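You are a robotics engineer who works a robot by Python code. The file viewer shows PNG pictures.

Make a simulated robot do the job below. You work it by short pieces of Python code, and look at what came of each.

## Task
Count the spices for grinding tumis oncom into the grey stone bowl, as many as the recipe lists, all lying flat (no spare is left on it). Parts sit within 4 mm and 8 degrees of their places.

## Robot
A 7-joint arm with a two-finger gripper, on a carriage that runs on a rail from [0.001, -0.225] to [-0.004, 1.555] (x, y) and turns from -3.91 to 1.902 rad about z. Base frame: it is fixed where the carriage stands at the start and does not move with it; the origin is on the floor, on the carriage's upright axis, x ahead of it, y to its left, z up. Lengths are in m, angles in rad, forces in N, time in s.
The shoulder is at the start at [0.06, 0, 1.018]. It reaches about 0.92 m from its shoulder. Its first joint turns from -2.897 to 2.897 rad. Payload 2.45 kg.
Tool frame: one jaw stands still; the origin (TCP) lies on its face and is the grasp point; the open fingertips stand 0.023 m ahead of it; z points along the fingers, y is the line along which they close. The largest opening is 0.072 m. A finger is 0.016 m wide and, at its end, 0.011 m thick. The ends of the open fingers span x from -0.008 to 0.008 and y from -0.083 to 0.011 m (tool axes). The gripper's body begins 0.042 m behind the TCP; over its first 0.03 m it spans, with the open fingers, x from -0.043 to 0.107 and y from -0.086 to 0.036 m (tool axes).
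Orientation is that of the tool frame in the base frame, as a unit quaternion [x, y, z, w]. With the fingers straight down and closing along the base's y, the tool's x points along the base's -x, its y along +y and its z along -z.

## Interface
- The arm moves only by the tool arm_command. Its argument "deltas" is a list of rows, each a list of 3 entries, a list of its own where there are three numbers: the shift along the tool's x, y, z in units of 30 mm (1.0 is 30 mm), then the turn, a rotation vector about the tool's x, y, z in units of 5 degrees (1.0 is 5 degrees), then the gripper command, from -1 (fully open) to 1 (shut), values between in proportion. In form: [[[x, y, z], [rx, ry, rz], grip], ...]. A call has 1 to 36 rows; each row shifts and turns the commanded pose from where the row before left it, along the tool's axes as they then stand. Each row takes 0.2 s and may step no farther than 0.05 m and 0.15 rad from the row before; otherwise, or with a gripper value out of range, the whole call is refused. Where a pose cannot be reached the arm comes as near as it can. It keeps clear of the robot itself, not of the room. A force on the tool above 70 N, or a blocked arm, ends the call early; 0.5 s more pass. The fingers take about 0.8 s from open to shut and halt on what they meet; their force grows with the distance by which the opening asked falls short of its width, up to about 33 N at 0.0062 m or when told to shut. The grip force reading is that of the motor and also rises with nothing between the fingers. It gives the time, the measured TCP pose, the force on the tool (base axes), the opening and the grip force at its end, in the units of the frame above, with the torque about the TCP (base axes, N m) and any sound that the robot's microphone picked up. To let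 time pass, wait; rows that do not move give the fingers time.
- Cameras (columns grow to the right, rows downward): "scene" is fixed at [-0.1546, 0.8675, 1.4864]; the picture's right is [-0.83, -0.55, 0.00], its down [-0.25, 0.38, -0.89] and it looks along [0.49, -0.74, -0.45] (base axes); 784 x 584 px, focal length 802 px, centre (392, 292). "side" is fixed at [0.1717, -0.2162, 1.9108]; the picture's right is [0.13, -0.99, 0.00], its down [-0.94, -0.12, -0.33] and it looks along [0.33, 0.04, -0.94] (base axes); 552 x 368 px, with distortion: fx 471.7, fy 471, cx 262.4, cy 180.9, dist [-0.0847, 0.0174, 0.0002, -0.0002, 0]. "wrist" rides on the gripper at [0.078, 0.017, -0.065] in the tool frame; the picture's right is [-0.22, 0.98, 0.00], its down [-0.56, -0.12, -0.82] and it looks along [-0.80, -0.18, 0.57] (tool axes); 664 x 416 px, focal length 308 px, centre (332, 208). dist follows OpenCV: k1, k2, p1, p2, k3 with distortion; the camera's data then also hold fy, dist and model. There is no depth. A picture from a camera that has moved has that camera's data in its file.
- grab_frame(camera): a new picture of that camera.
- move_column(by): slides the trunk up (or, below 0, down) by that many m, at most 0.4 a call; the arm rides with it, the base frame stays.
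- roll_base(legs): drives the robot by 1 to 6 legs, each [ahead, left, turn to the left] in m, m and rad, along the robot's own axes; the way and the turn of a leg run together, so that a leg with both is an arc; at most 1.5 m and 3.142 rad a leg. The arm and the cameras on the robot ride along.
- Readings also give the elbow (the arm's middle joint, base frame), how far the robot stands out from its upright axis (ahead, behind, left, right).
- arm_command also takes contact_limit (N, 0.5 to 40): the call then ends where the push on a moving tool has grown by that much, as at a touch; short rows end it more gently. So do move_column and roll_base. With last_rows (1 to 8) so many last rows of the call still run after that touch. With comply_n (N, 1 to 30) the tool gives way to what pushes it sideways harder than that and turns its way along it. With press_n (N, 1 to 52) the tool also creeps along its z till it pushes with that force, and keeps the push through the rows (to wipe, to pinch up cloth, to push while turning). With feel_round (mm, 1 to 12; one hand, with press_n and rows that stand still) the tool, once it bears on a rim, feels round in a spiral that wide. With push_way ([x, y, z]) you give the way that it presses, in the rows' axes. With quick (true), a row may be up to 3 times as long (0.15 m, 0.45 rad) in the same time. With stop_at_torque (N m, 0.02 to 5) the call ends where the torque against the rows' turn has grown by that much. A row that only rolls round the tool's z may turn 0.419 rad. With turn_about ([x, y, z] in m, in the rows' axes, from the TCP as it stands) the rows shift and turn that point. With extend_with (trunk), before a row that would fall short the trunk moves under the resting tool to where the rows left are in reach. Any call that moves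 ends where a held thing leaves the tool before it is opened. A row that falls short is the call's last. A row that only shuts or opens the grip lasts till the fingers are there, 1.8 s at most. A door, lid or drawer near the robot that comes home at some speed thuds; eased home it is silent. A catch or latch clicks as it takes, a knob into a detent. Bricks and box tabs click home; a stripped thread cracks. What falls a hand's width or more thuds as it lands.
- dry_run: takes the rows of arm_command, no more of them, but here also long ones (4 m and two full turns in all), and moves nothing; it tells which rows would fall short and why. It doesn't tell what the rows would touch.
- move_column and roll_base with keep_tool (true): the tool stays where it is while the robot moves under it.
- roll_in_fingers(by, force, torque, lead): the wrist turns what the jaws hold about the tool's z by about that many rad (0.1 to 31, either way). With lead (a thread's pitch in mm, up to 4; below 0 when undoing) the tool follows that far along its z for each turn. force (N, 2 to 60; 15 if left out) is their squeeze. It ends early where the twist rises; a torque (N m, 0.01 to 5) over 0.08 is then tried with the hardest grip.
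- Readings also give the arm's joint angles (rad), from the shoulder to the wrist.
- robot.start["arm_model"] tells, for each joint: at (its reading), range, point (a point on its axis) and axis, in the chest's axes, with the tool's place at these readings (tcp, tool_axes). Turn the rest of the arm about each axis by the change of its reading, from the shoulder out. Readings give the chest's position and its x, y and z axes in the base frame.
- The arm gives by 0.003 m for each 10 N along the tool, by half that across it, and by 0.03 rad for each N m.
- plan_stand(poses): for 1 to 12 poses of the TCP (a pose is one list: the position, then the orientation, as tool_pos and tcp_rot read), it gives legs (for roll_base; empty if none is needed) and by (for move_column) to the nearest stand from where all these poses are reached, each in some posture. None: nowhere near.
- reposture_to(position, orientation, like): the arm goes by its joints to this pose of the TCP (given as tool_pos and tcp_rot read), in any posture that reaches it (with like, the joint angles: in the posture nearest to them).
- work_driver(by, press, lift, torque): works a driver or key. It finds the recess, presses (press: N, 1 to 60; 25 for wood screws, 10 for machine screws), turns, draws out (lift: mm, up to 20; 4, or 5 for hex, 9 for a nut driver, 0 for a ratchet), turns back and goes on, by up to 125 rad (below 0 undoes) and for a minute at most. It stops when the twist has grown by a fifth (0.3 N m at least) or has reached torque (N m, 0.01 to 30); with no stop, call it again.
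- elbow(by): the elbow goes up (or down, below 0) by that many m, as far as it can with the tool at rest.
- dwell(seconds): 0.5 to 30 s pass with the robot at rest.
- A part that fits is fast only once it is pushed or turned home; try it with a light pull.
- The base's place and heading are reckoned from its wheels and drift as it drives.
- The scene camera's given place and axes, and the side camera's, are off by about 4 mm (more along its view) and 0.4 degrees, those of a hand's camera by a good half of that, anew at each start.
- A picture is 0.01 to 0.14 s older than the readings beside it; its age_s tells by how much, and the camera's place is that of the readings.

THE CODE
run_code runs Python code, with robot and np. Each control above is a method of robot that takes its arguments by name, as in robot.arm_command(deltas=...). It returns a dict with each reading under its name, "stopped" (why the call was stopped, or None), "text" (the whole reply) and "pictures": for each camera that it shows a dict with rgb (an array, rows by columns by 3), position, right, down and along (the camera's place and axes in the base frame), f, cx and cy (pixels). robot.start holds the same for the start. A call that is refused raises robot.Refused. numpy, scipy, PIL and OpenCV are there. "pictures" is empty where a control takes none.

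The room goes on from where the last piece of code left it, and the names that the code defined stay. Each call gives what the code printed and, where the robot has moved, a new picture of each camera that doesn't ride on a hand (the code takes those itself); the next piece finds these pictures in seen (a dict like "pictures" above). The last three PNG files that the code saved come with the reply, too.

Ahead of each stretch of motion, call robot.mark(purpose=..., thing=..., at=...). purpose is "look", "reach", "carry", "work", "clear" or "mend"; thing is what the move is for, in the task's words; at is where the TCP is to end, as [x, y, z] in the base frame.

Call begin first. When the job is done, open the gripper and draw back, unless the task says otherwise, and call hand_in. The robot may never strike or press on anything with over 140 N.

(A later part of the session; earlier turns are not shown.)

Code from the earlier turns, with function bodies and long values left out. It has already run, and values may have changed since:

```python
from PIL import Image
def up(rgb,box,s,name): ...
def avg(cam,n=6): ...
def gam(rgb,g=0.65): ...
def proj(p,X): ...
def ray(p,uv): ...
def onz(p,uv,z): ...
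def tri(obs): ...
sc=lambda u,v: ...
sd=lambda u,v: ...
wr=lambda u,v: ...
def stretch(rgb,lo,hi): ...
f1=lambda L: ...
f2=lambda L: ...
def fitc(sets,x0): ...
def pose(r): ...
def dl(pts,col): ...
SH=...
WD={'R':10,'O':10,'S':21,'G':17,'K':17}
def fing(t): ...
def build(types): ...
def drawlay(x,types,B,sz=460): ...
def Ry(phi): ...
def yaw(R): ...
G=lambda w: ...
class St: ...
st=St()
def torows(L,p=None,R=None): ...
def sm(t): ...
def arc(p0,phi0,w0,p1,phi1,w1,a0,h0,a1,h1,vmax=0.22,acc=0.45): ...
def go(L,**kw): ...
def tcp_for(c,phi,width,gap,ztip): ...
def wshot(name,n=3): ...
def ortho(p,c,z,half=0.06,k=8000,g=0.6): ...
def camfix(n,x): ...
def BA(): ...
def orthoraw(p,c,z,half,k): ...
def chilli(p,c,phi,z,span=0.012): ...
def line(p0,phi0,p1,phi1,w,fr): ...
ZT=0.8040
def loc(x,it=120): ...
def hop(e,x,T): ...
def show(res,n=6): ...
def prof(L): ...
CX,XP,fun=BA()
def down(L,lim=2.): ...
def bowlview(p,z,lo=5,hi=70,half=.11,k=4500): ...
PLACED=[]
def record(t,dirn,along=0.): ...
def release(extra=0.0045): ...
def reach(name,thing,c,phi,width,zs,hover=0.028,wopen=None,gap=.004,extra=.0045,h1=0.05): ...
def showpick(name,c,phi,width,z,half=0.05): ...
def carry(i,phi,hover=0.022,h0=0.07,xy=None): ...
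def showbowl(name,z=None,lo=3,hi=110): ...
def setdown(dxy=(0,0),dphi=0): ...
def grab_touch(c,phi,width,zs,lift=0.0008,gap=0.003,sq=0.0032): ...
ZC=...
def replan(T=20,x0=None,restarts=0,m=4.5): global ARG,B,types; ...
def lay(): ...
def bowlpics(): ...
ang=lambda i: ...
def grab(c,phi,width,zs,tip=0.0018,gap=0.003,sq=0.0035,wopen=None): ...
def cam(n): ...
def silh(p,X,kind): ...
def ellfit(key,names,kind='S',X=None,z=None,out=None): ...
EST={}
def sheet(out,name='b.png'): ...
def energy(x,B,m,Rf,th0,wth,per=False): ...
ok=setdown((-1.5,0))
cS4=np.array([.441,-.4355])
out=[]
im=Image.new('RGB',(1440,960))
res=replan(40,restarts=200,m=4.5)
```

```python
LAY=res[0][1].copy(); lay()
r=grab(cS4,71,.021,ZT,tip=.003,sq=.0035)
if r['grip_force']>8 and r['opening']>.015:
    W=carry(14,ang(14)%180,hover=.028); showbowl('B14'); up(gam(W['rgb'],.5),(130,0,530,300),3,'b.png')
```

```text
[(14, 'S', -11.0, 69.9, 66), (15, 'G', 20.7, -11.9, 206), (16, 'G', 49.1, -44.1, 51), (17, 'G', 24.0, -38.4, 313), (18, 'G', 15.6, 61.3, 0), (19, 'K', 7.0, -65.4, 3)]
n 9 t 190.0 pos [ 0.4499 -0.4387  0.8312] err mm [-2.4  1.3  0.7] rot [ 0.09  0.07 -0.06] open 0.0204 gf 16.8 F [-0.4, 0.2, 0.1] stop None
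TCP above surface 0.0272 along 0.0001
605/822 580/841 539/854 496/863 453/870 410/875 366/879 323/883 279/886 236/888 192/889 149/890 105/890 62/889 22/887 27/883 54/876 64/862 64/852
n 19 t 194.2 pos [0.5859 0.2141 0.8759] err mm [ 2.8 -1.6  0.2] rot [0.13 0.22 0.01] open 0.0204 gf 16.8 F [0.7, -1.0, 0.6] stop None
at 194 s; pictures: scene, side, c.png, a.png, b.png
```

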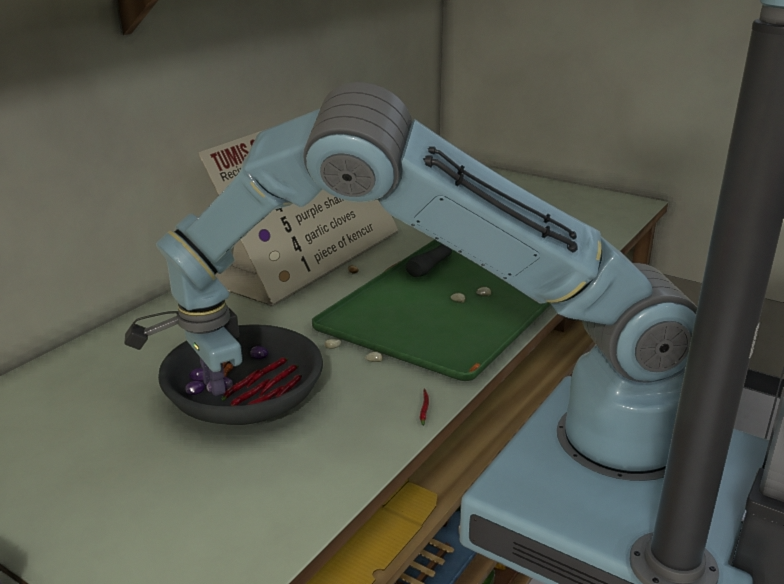

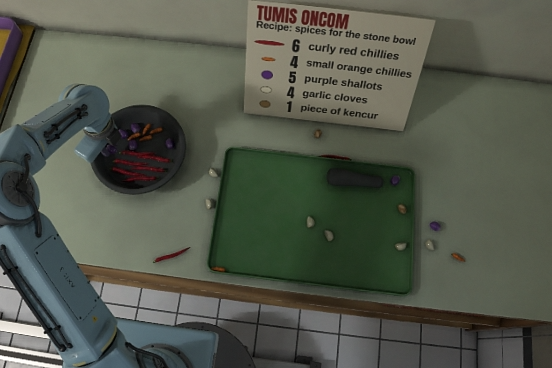

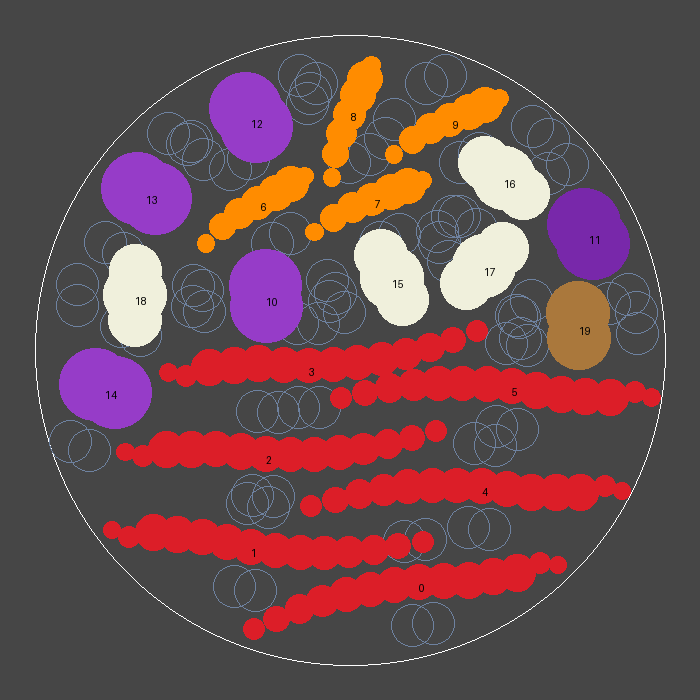

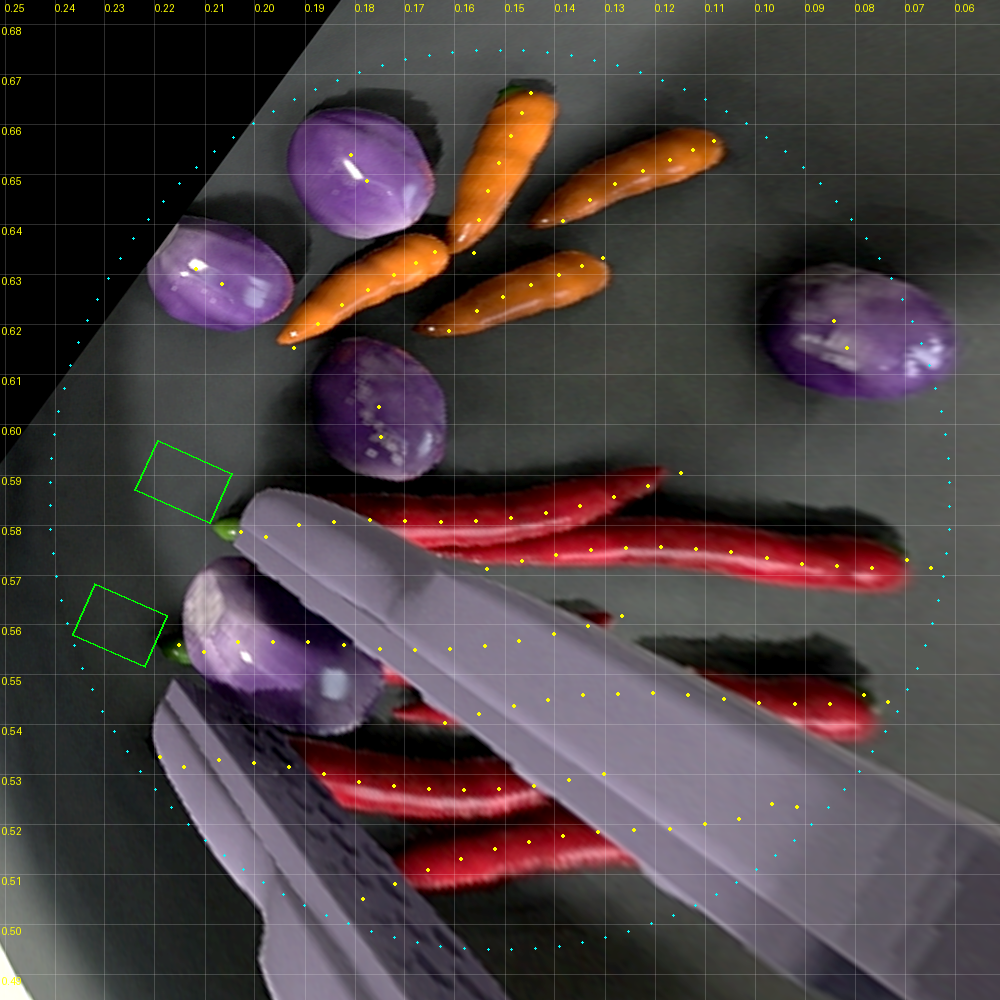

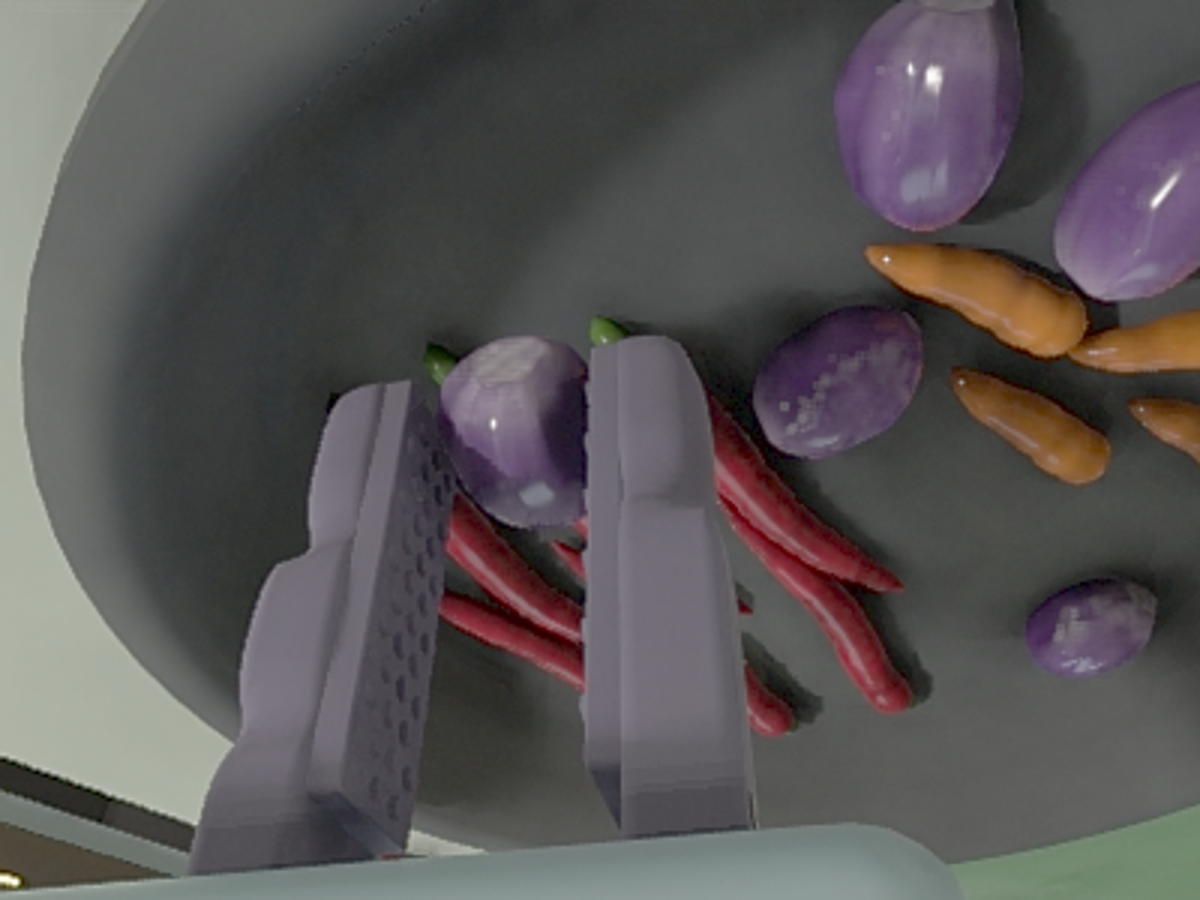

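```python
ok=setdown((1.5,2),3)
if ok:
    record('S',1,st.along); wshot('B14d')
    W=reach('G2h','garlic clove',np.array([.4395,-.3365]),31,.018,ZT,hover=.04)
    c,d_,wd=ellfit('G2',['sideB','sceneB','0','R5h','S2h','G2h'],'G',z=ZT+.007); print(c); showpick('G2h',c,d_,.018,ZT+.007); bowlpics()
```

```text
n 12 t 196.7 pos [0.5861 0.2186 0.8494] err mm [ 2.7 -0.3  6.6] rot [ 0.09  0.48 -0.41] open 0.0204 gf 17.1 F [0.4, 0.6, 0.5] stop stopped in row 10: the force on the tool changed by as much as was asked; the commanded pose now lies on the row's line, as far along as the tool got
touch height vs expected (mm) 1.2 moment [0.02, 0.01, -0.02]
placed 15 S [-8.7 71.6] 69
67/842 58/867 22/877 29/882 68/886 108/888 150/889 191/889 232/889 274/888 315/887 357/884 398/881 439/876 476/870 503/862 517/852 518/843
n 3 t 197.9 pos [0.587  0.22   0.8507] err mm [ 1.7  1.8 -0.7] rot [ 0.09  0.48 -0.25] open 0.0255 gf 0.0 F [-0.6, 0.1, 1.4] stop None
n 18 t 202.0 pos [ 0.4433 -0.3486  0.8668] err mm [-2.4 -0.2  0.3] rot [ 0.22  0.06 -0.15] open 0.0323 gf 0.1 F [0.4, 0.2, 1.2] stop None
G2 ['sideB', 'sceneB', '0', 'R5h', 'S2h', 'G2h'] c [ 0.4389 -0.3379  0.8092] size [28.2 18.2 16.9] dir 37 cost 9.8
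[ 0.43961836 -0.33846977]
at 202 s; pictures: scene, side, a.png, b.png
```

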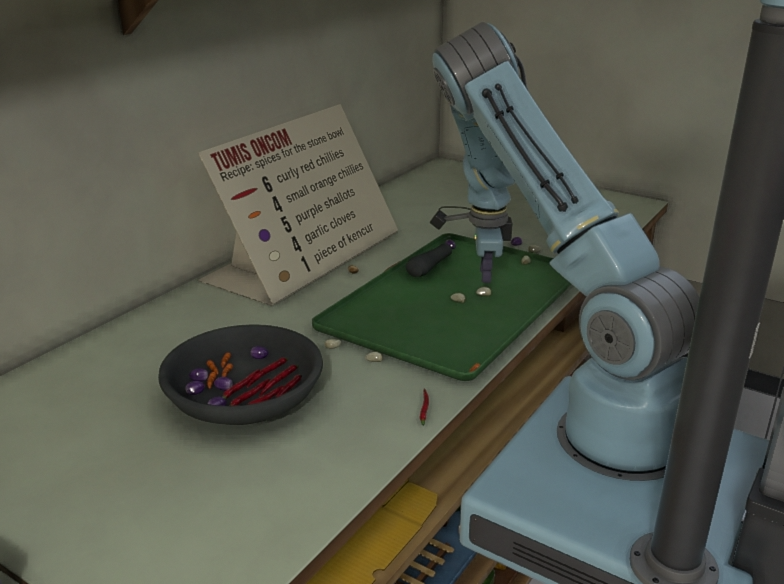

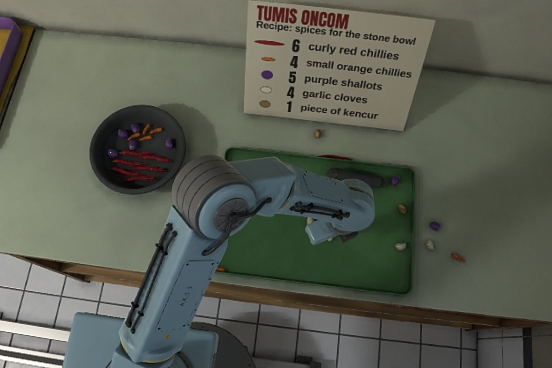

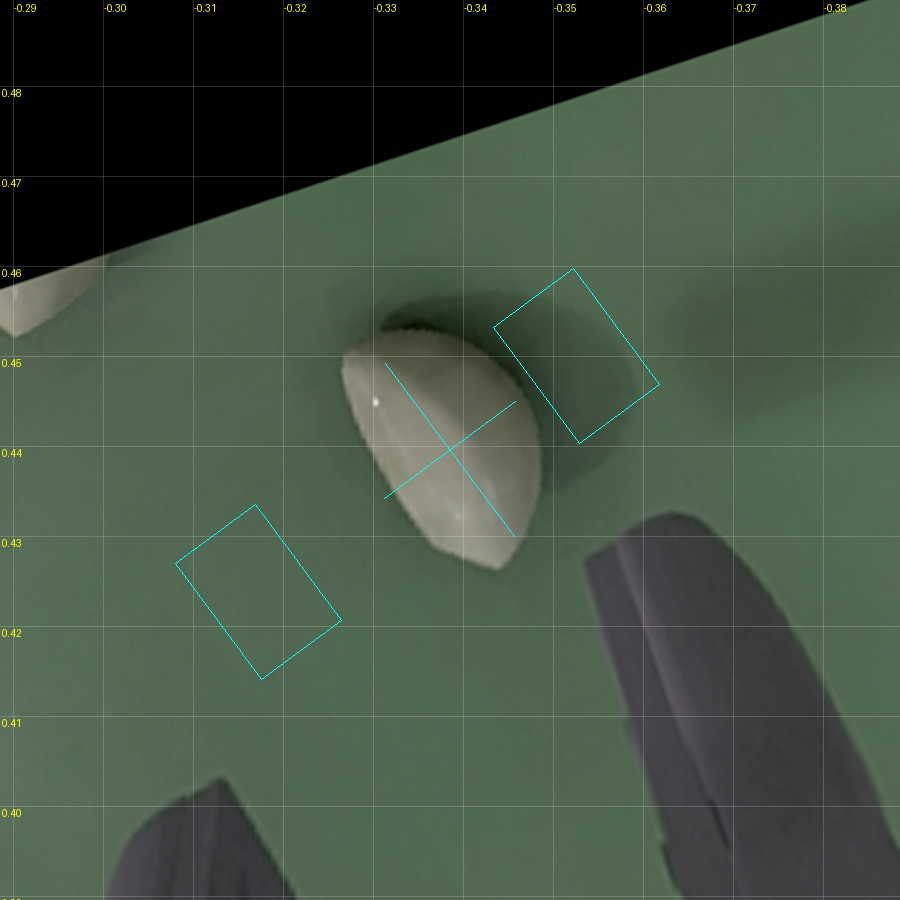

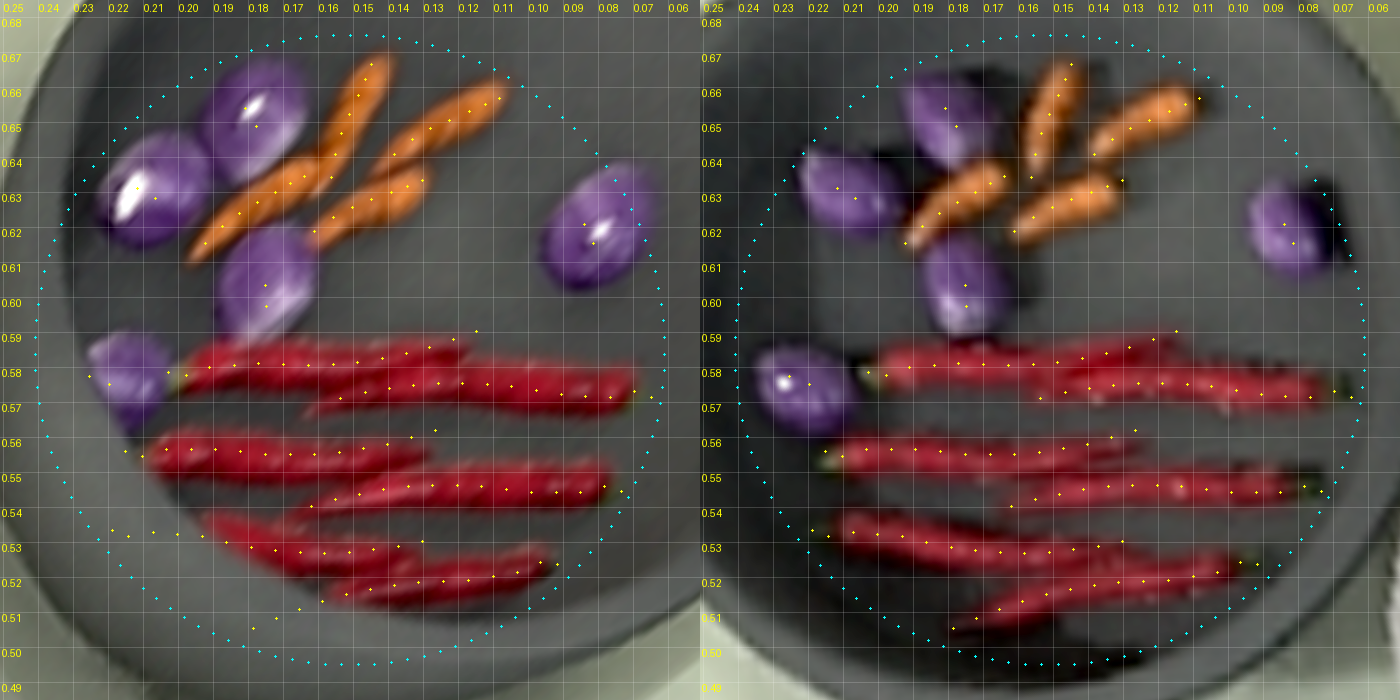

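```python
PLACED[14][1]-=1.5
r=grab(np.array([.4412,-.3388]),30,.017,ZT,tip=.002,sq=.004)
W=wshot('G2g'); up(gam(W['rgb'],.5),(130,0,530,300),3,'b.png')
```

```text
n 9 t 204.1 pos [ 0.4455 -0.3463  0.8288] err mm [-0.8  0.3 -0.1] rot [-0.03  0.11 -0.2 ] open 0.0169 gf 20.1 F [0.1, 0.3, -0.7] stop None
TCP above surface 0.0248 along -0.0
at 204 s; pictures: scene, side, b.png
```

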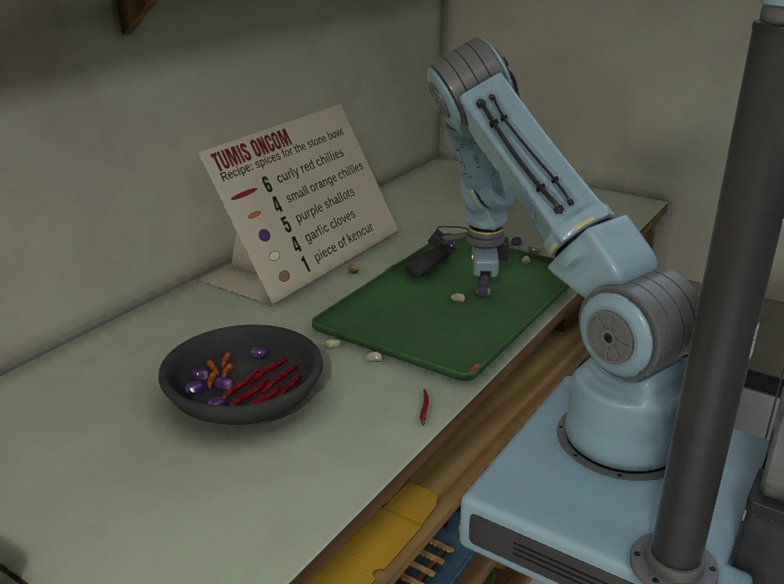

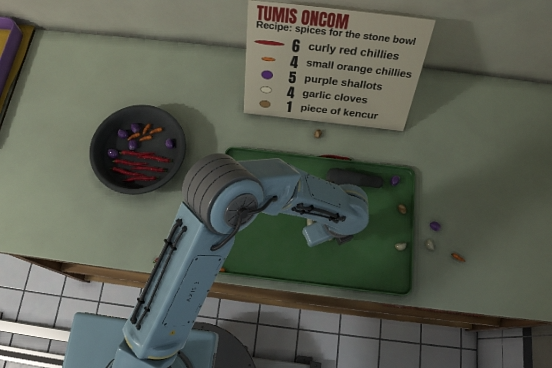

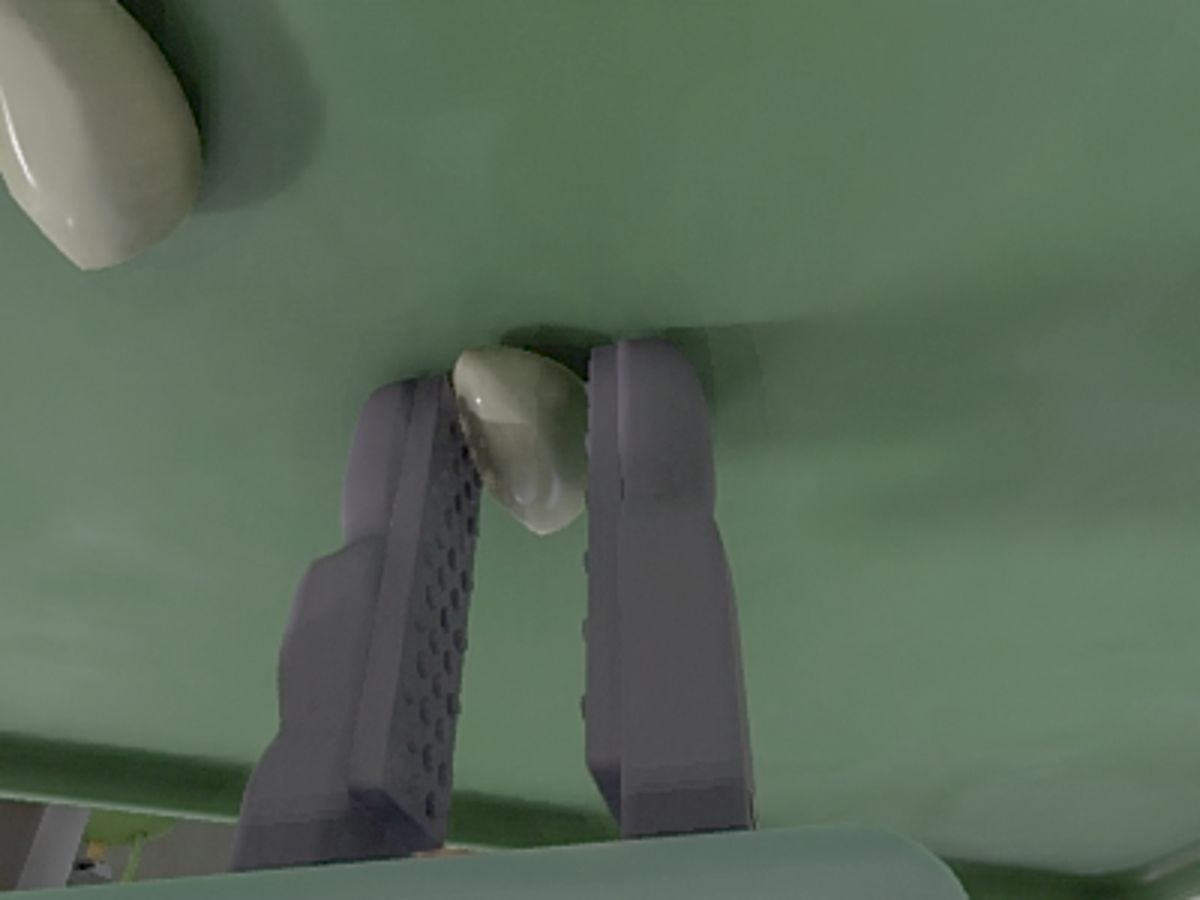

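```python
W=carry(15,27,hover=.028); showbowl('B15'); up(gam(W['rgb'],.5),(130,0,530,300),3,'b.png')
```

```text
516/819 496/840 458/855 417/865 376/872 335/878 293/882 252/885 211/887 169/888 128/888 88/886 54/881 35/874 31/858 31/850
n 16 t 207.8 pos [0.6117 0.1335 0.8723] err mm [ 2.5  3.  -1. ] rot [ 0.    0.   -0.29] open 0.0169 gf 20.5 F [-0.5, 0.3, -0.1] stop None
at 208 s; pictures: scene, side, a.png, b.png
```

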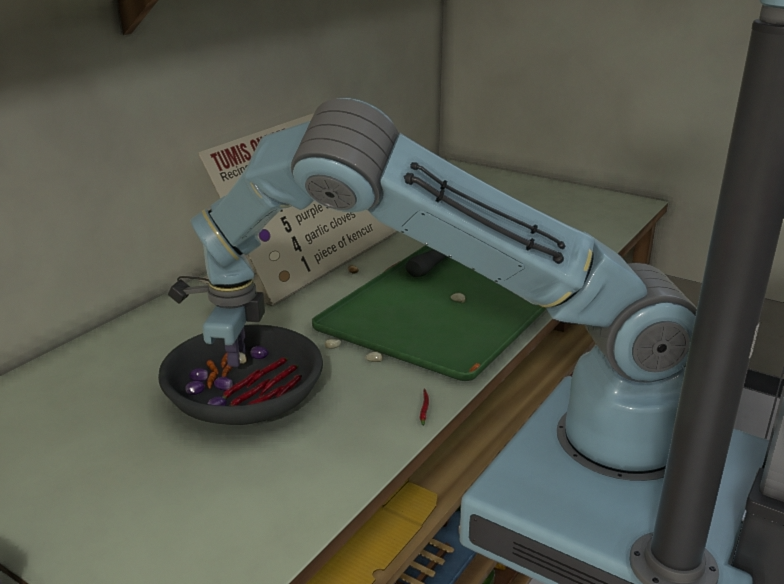

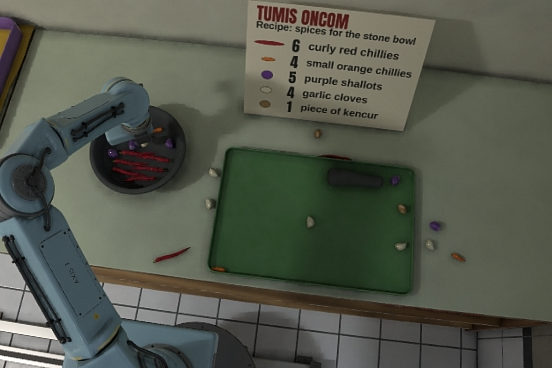

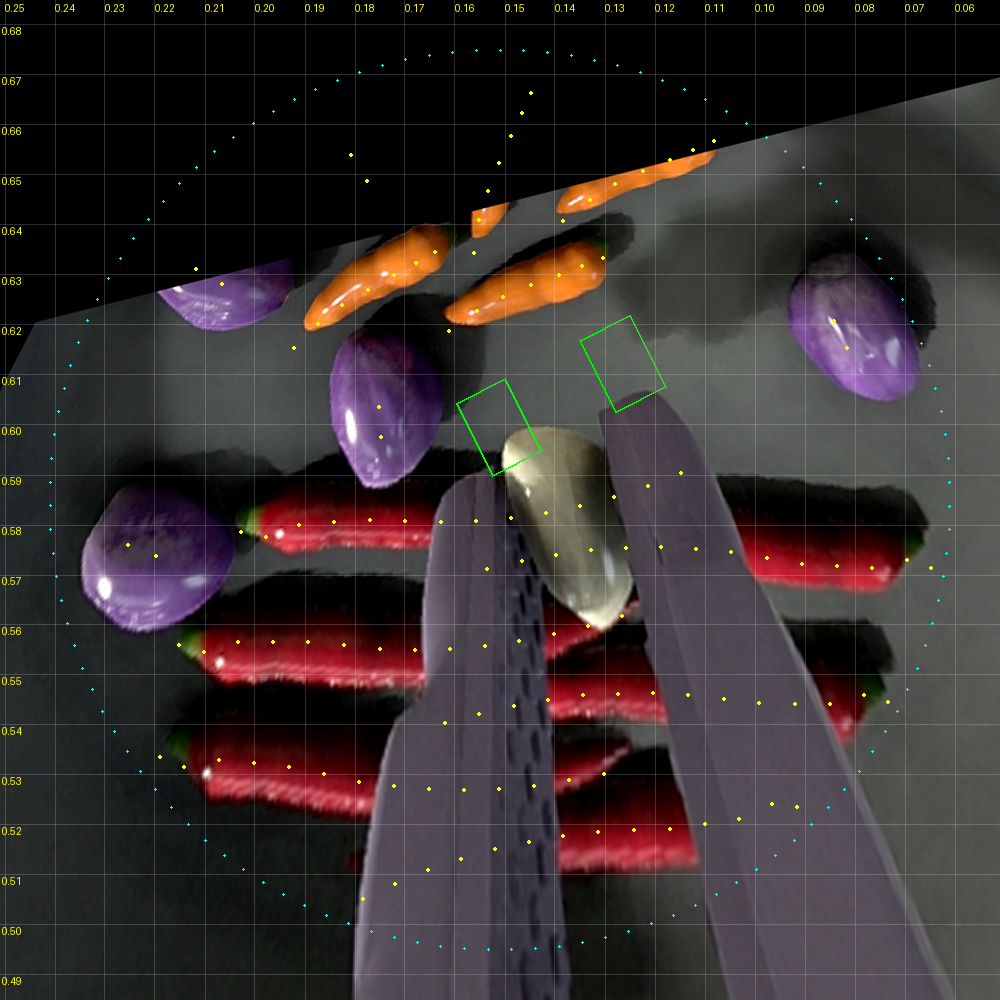

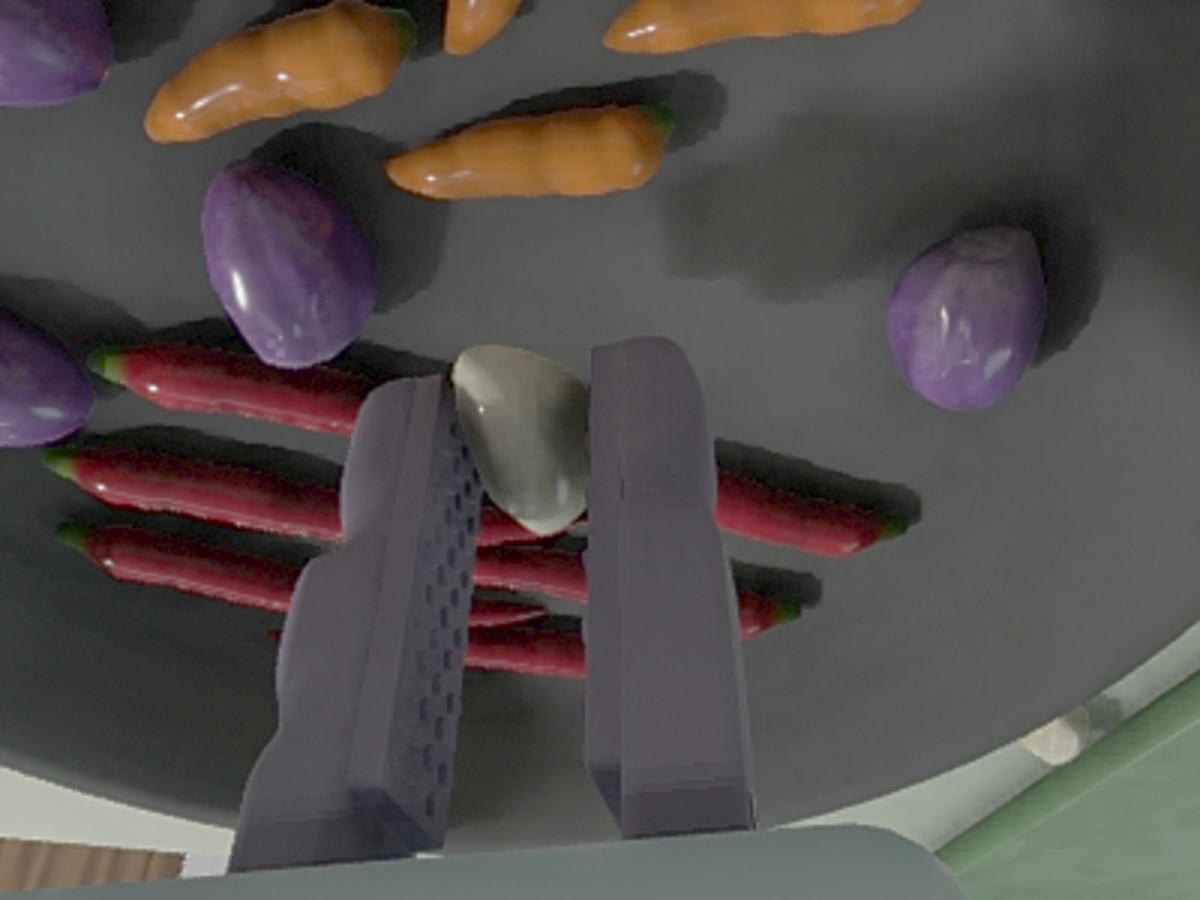

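```python
ok=setdown((.3,0))
record('G',1,st.along); W=wshot('B15d'); up(gam(W['rgb'],.5),(130,0,530,300),3,'b.png')
im=Image.new('RGB',(1440,960))
for j,n in enumerate(('sideB','0','S6h')):
    im.paste(ortho(cam(n),(.452,-.575),ZC+.006,.05,4800,.7),(480*j,0)); im.paste(ortho(cam(n),(.433,-.51),ZT+.006,.04,6000,.7),(480*j,480))
im.save('a.png')
h=tcp_for((.4466,-.583),33,.017,.004,ZC+.04); print(robot.dry_run(deltas=torows(arc(st.p,st.phi,st.w,h,33,.032,.03,.045,.006,.05)+[(h-[0,0,.04],33,.032)]))['text'])
```

```text
n 12 t 210.4 pos [0.6085 0.1304 0.8456] err mm [-0.   1.1  5.2] rot [ 0.    0.   -0.29] open 0.0169 gf 19.7 F [0.4, 0.3, 0.6] stop stopped in row 10: the force on the tool changed by as much as was asked; the commanded pose now lies on the row's line, as far along as the tool got
touch height vs expected (mm) -0.2 moment [-0.01, 0.01, 0.01]
placed 16 G [ 19.5 -12.7] 27
every row is in reach
at 210 s; pictures: scene, side, b.png, a.png
```

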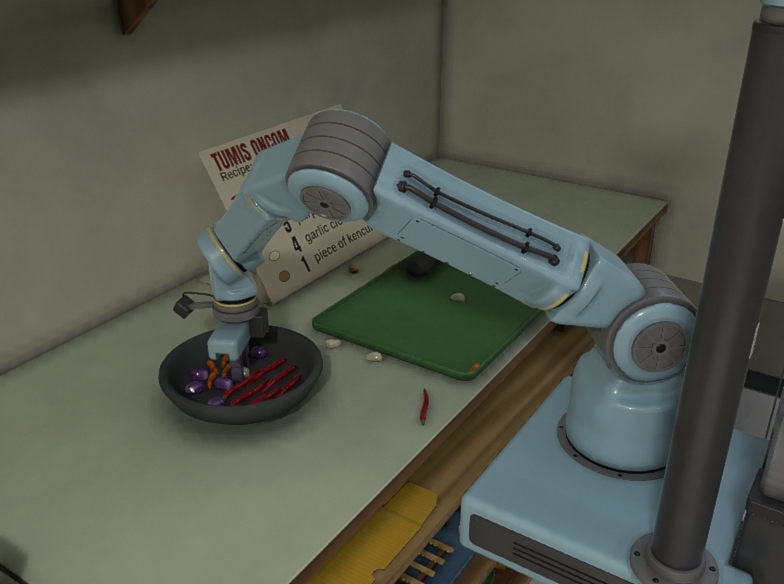

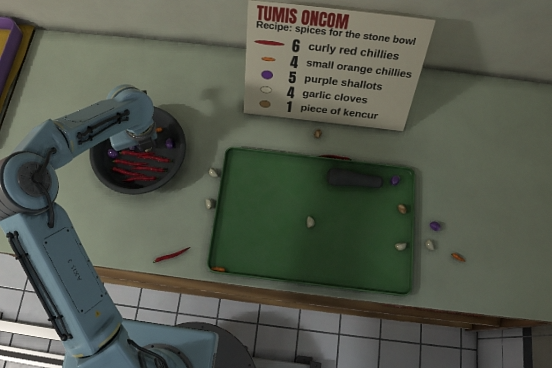

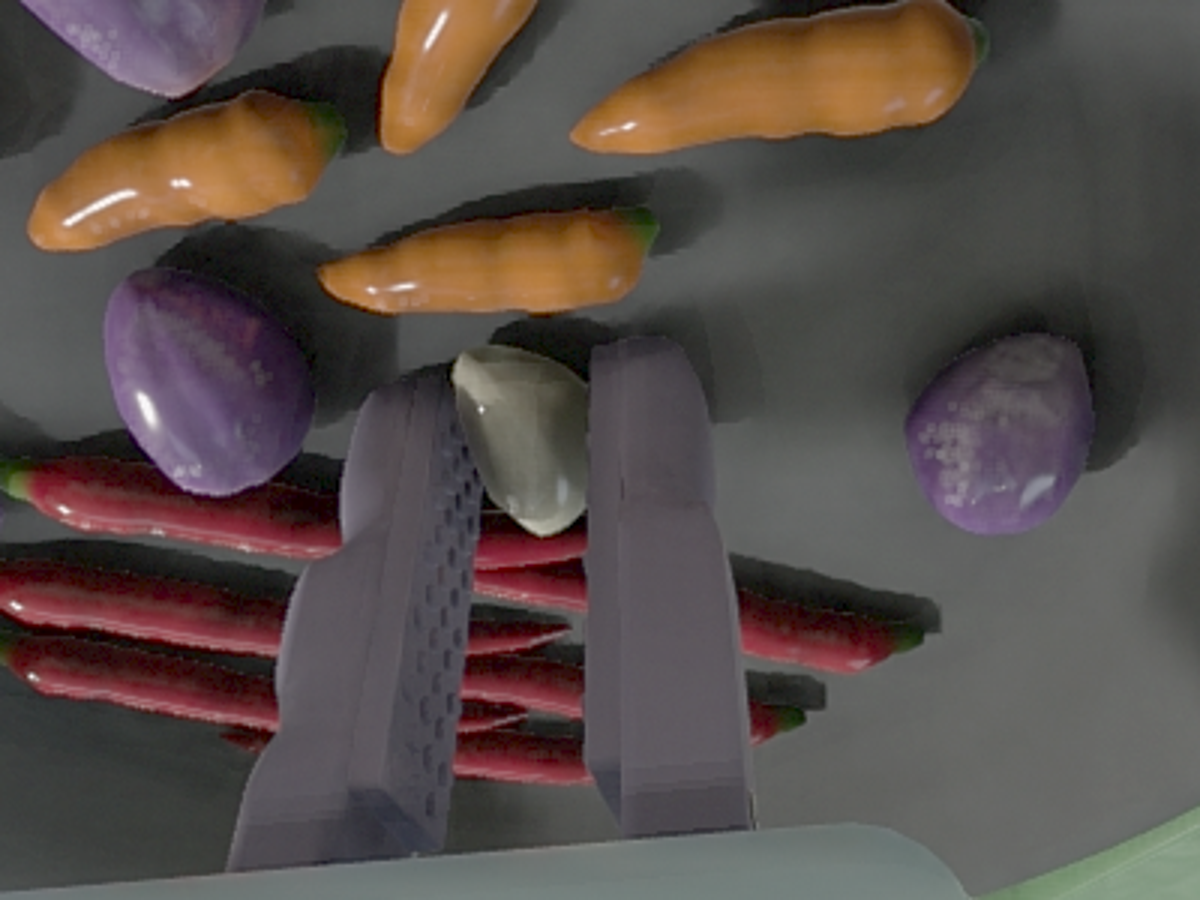

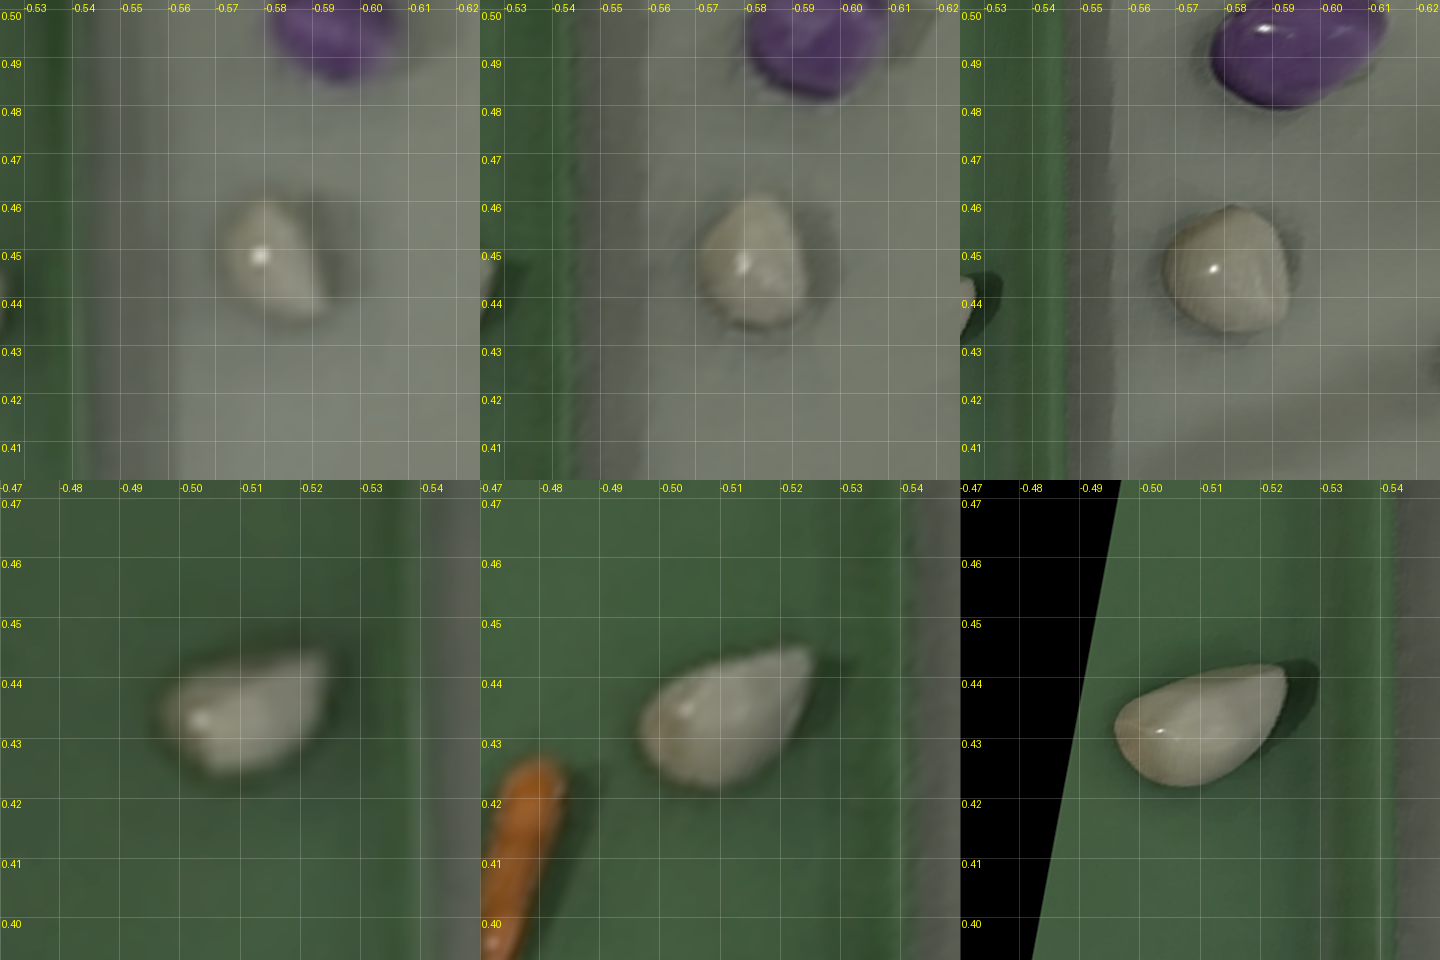

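```python
W=reach('G4h','garlic clove',np.array([.446,-.5815]),23,.017,ZC,hover=.04,h1=.06,extra=.004)
showpick('G4h',np.array([.446,-.5815]),23,.017,ZC+.006); bowlpics()
```

```text
33/839 41/864 76/873 117/878 159/882 202/884 244/886 287/887 330/888 373/888 416/888 458/888 501/886 544/884 587/882 630/878 673/873 712/867 740/858 756/847 756/838
n 3 t 211.7 pos [0.6106 0.1281 0.846 ] err mm [ 1.3  0.4 -1.6] rot [ 0.    0.   -0.29] open 0.0218 gf 0.0 F [0.2, 0.6, -0.6] stop None
n 21 t 216.2 pos [ 0.4479 -0.5918  0.8596] err mm [-2.5  2.  -1.9] rot [ 0.09  0.14 -0.51] open 0.0318 gf 0.1 F [0.0, -1.4, -0.3] stop None
at 216 s; pictures: scene, side, a.png, b.png
```

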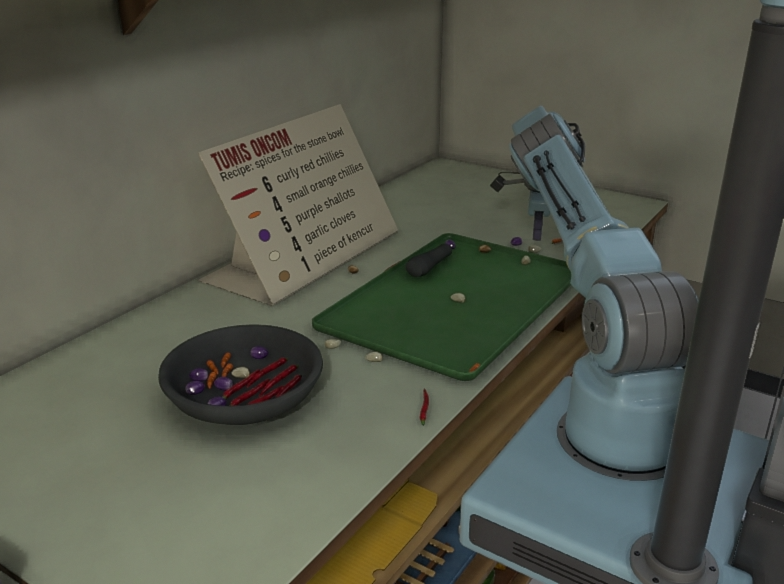

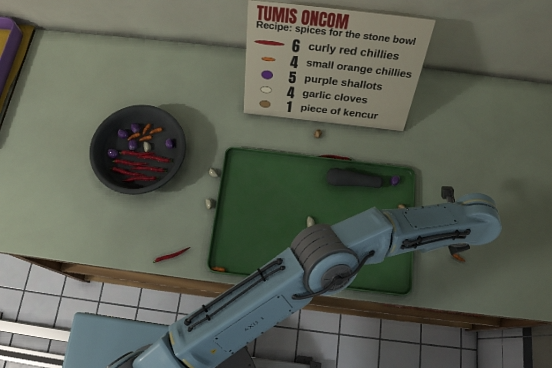

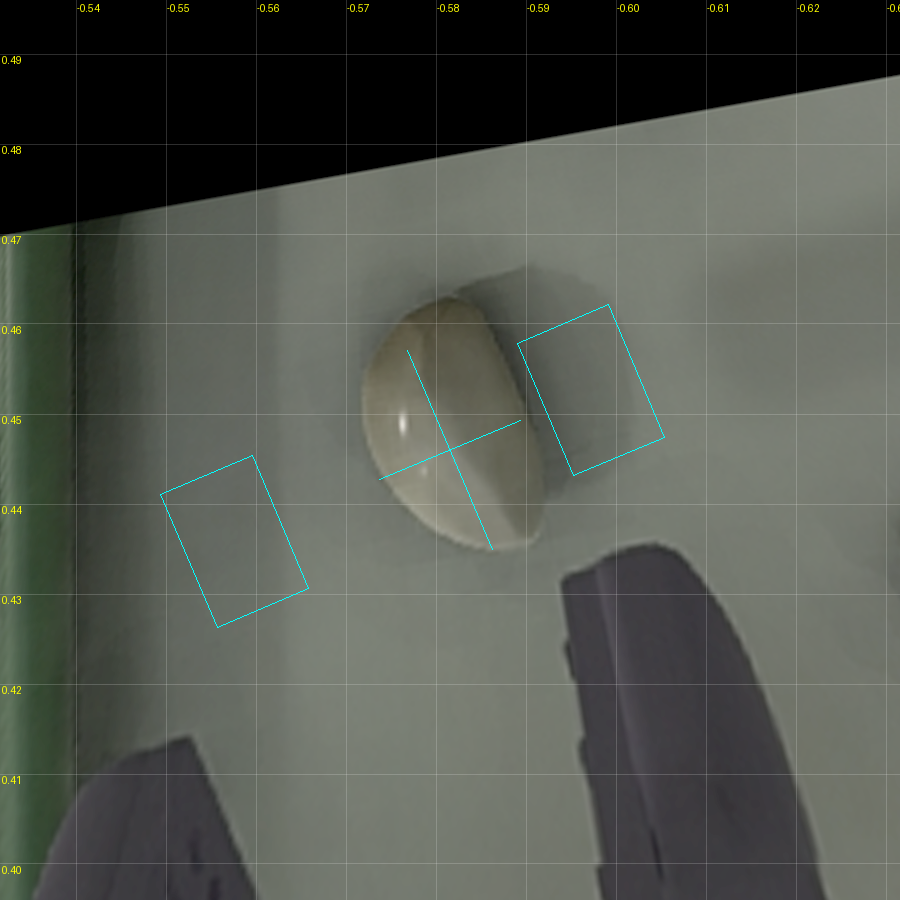

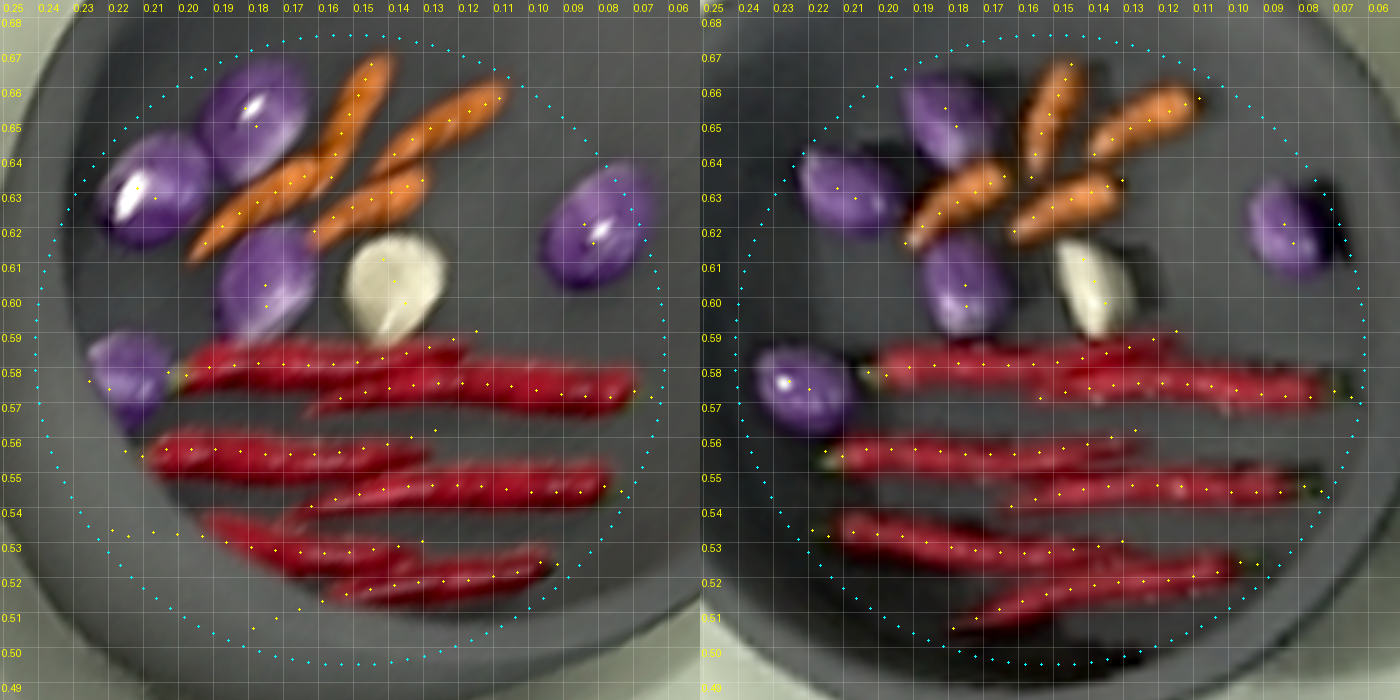

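```python
PLACED[15][1]-=1
res=replan(0); LAY=res[0][1].copy(); lay()
r=grab(np.array([.4485,-.5817]),20,.017,ZC,tip=.0028,sq=.0038)
W=wshot('G4g')
if r['grip_force']>8 and r['opening']>.013:
    W=carry(16,ang(16)%180,hover=.028,h0=.085); showbowl('B16'); up(gam(W['rgb'],.5),(130,0,530,300),3,'b.png')
```

```text
[(16, 'G', 49.1, -44.0, 51), (17, 'G', 23.9, -38.4, 315), (18, 'G', 15.6, 61.3, 0), (19, 'K', 7.0, -65.4, 3)]
n 9 t 218.4 pos [ 0.4511 -0.5892  0.8245] err mm [-1.2  2.  -1.3] rot [ 0.21  0.15 -0.19] open 0.0163 gf 15.8 F [0.2, 0.1, 3.2] stop None
TCP above surface 0.0255 along 0.0001
753/816 734/838 695/852 654/862 613/869 572/875 530/879 489/883 448/886 406/888 365/890 324/891 283/891 242/891 202/890 163/889 126/886 96/881 78/873 74/859 74/851
n 21 t 223.1 pos [0.6411 0.1029 0.8748] err mm [1.  2.1 0.8] rot [-0.05  0.1  -0.39] open 0.0163 gf 16.0 F [0.5, 0.2, -0.1] stop None
at 223 s; pictures: scene, side, c.png, a.png, b.png
```

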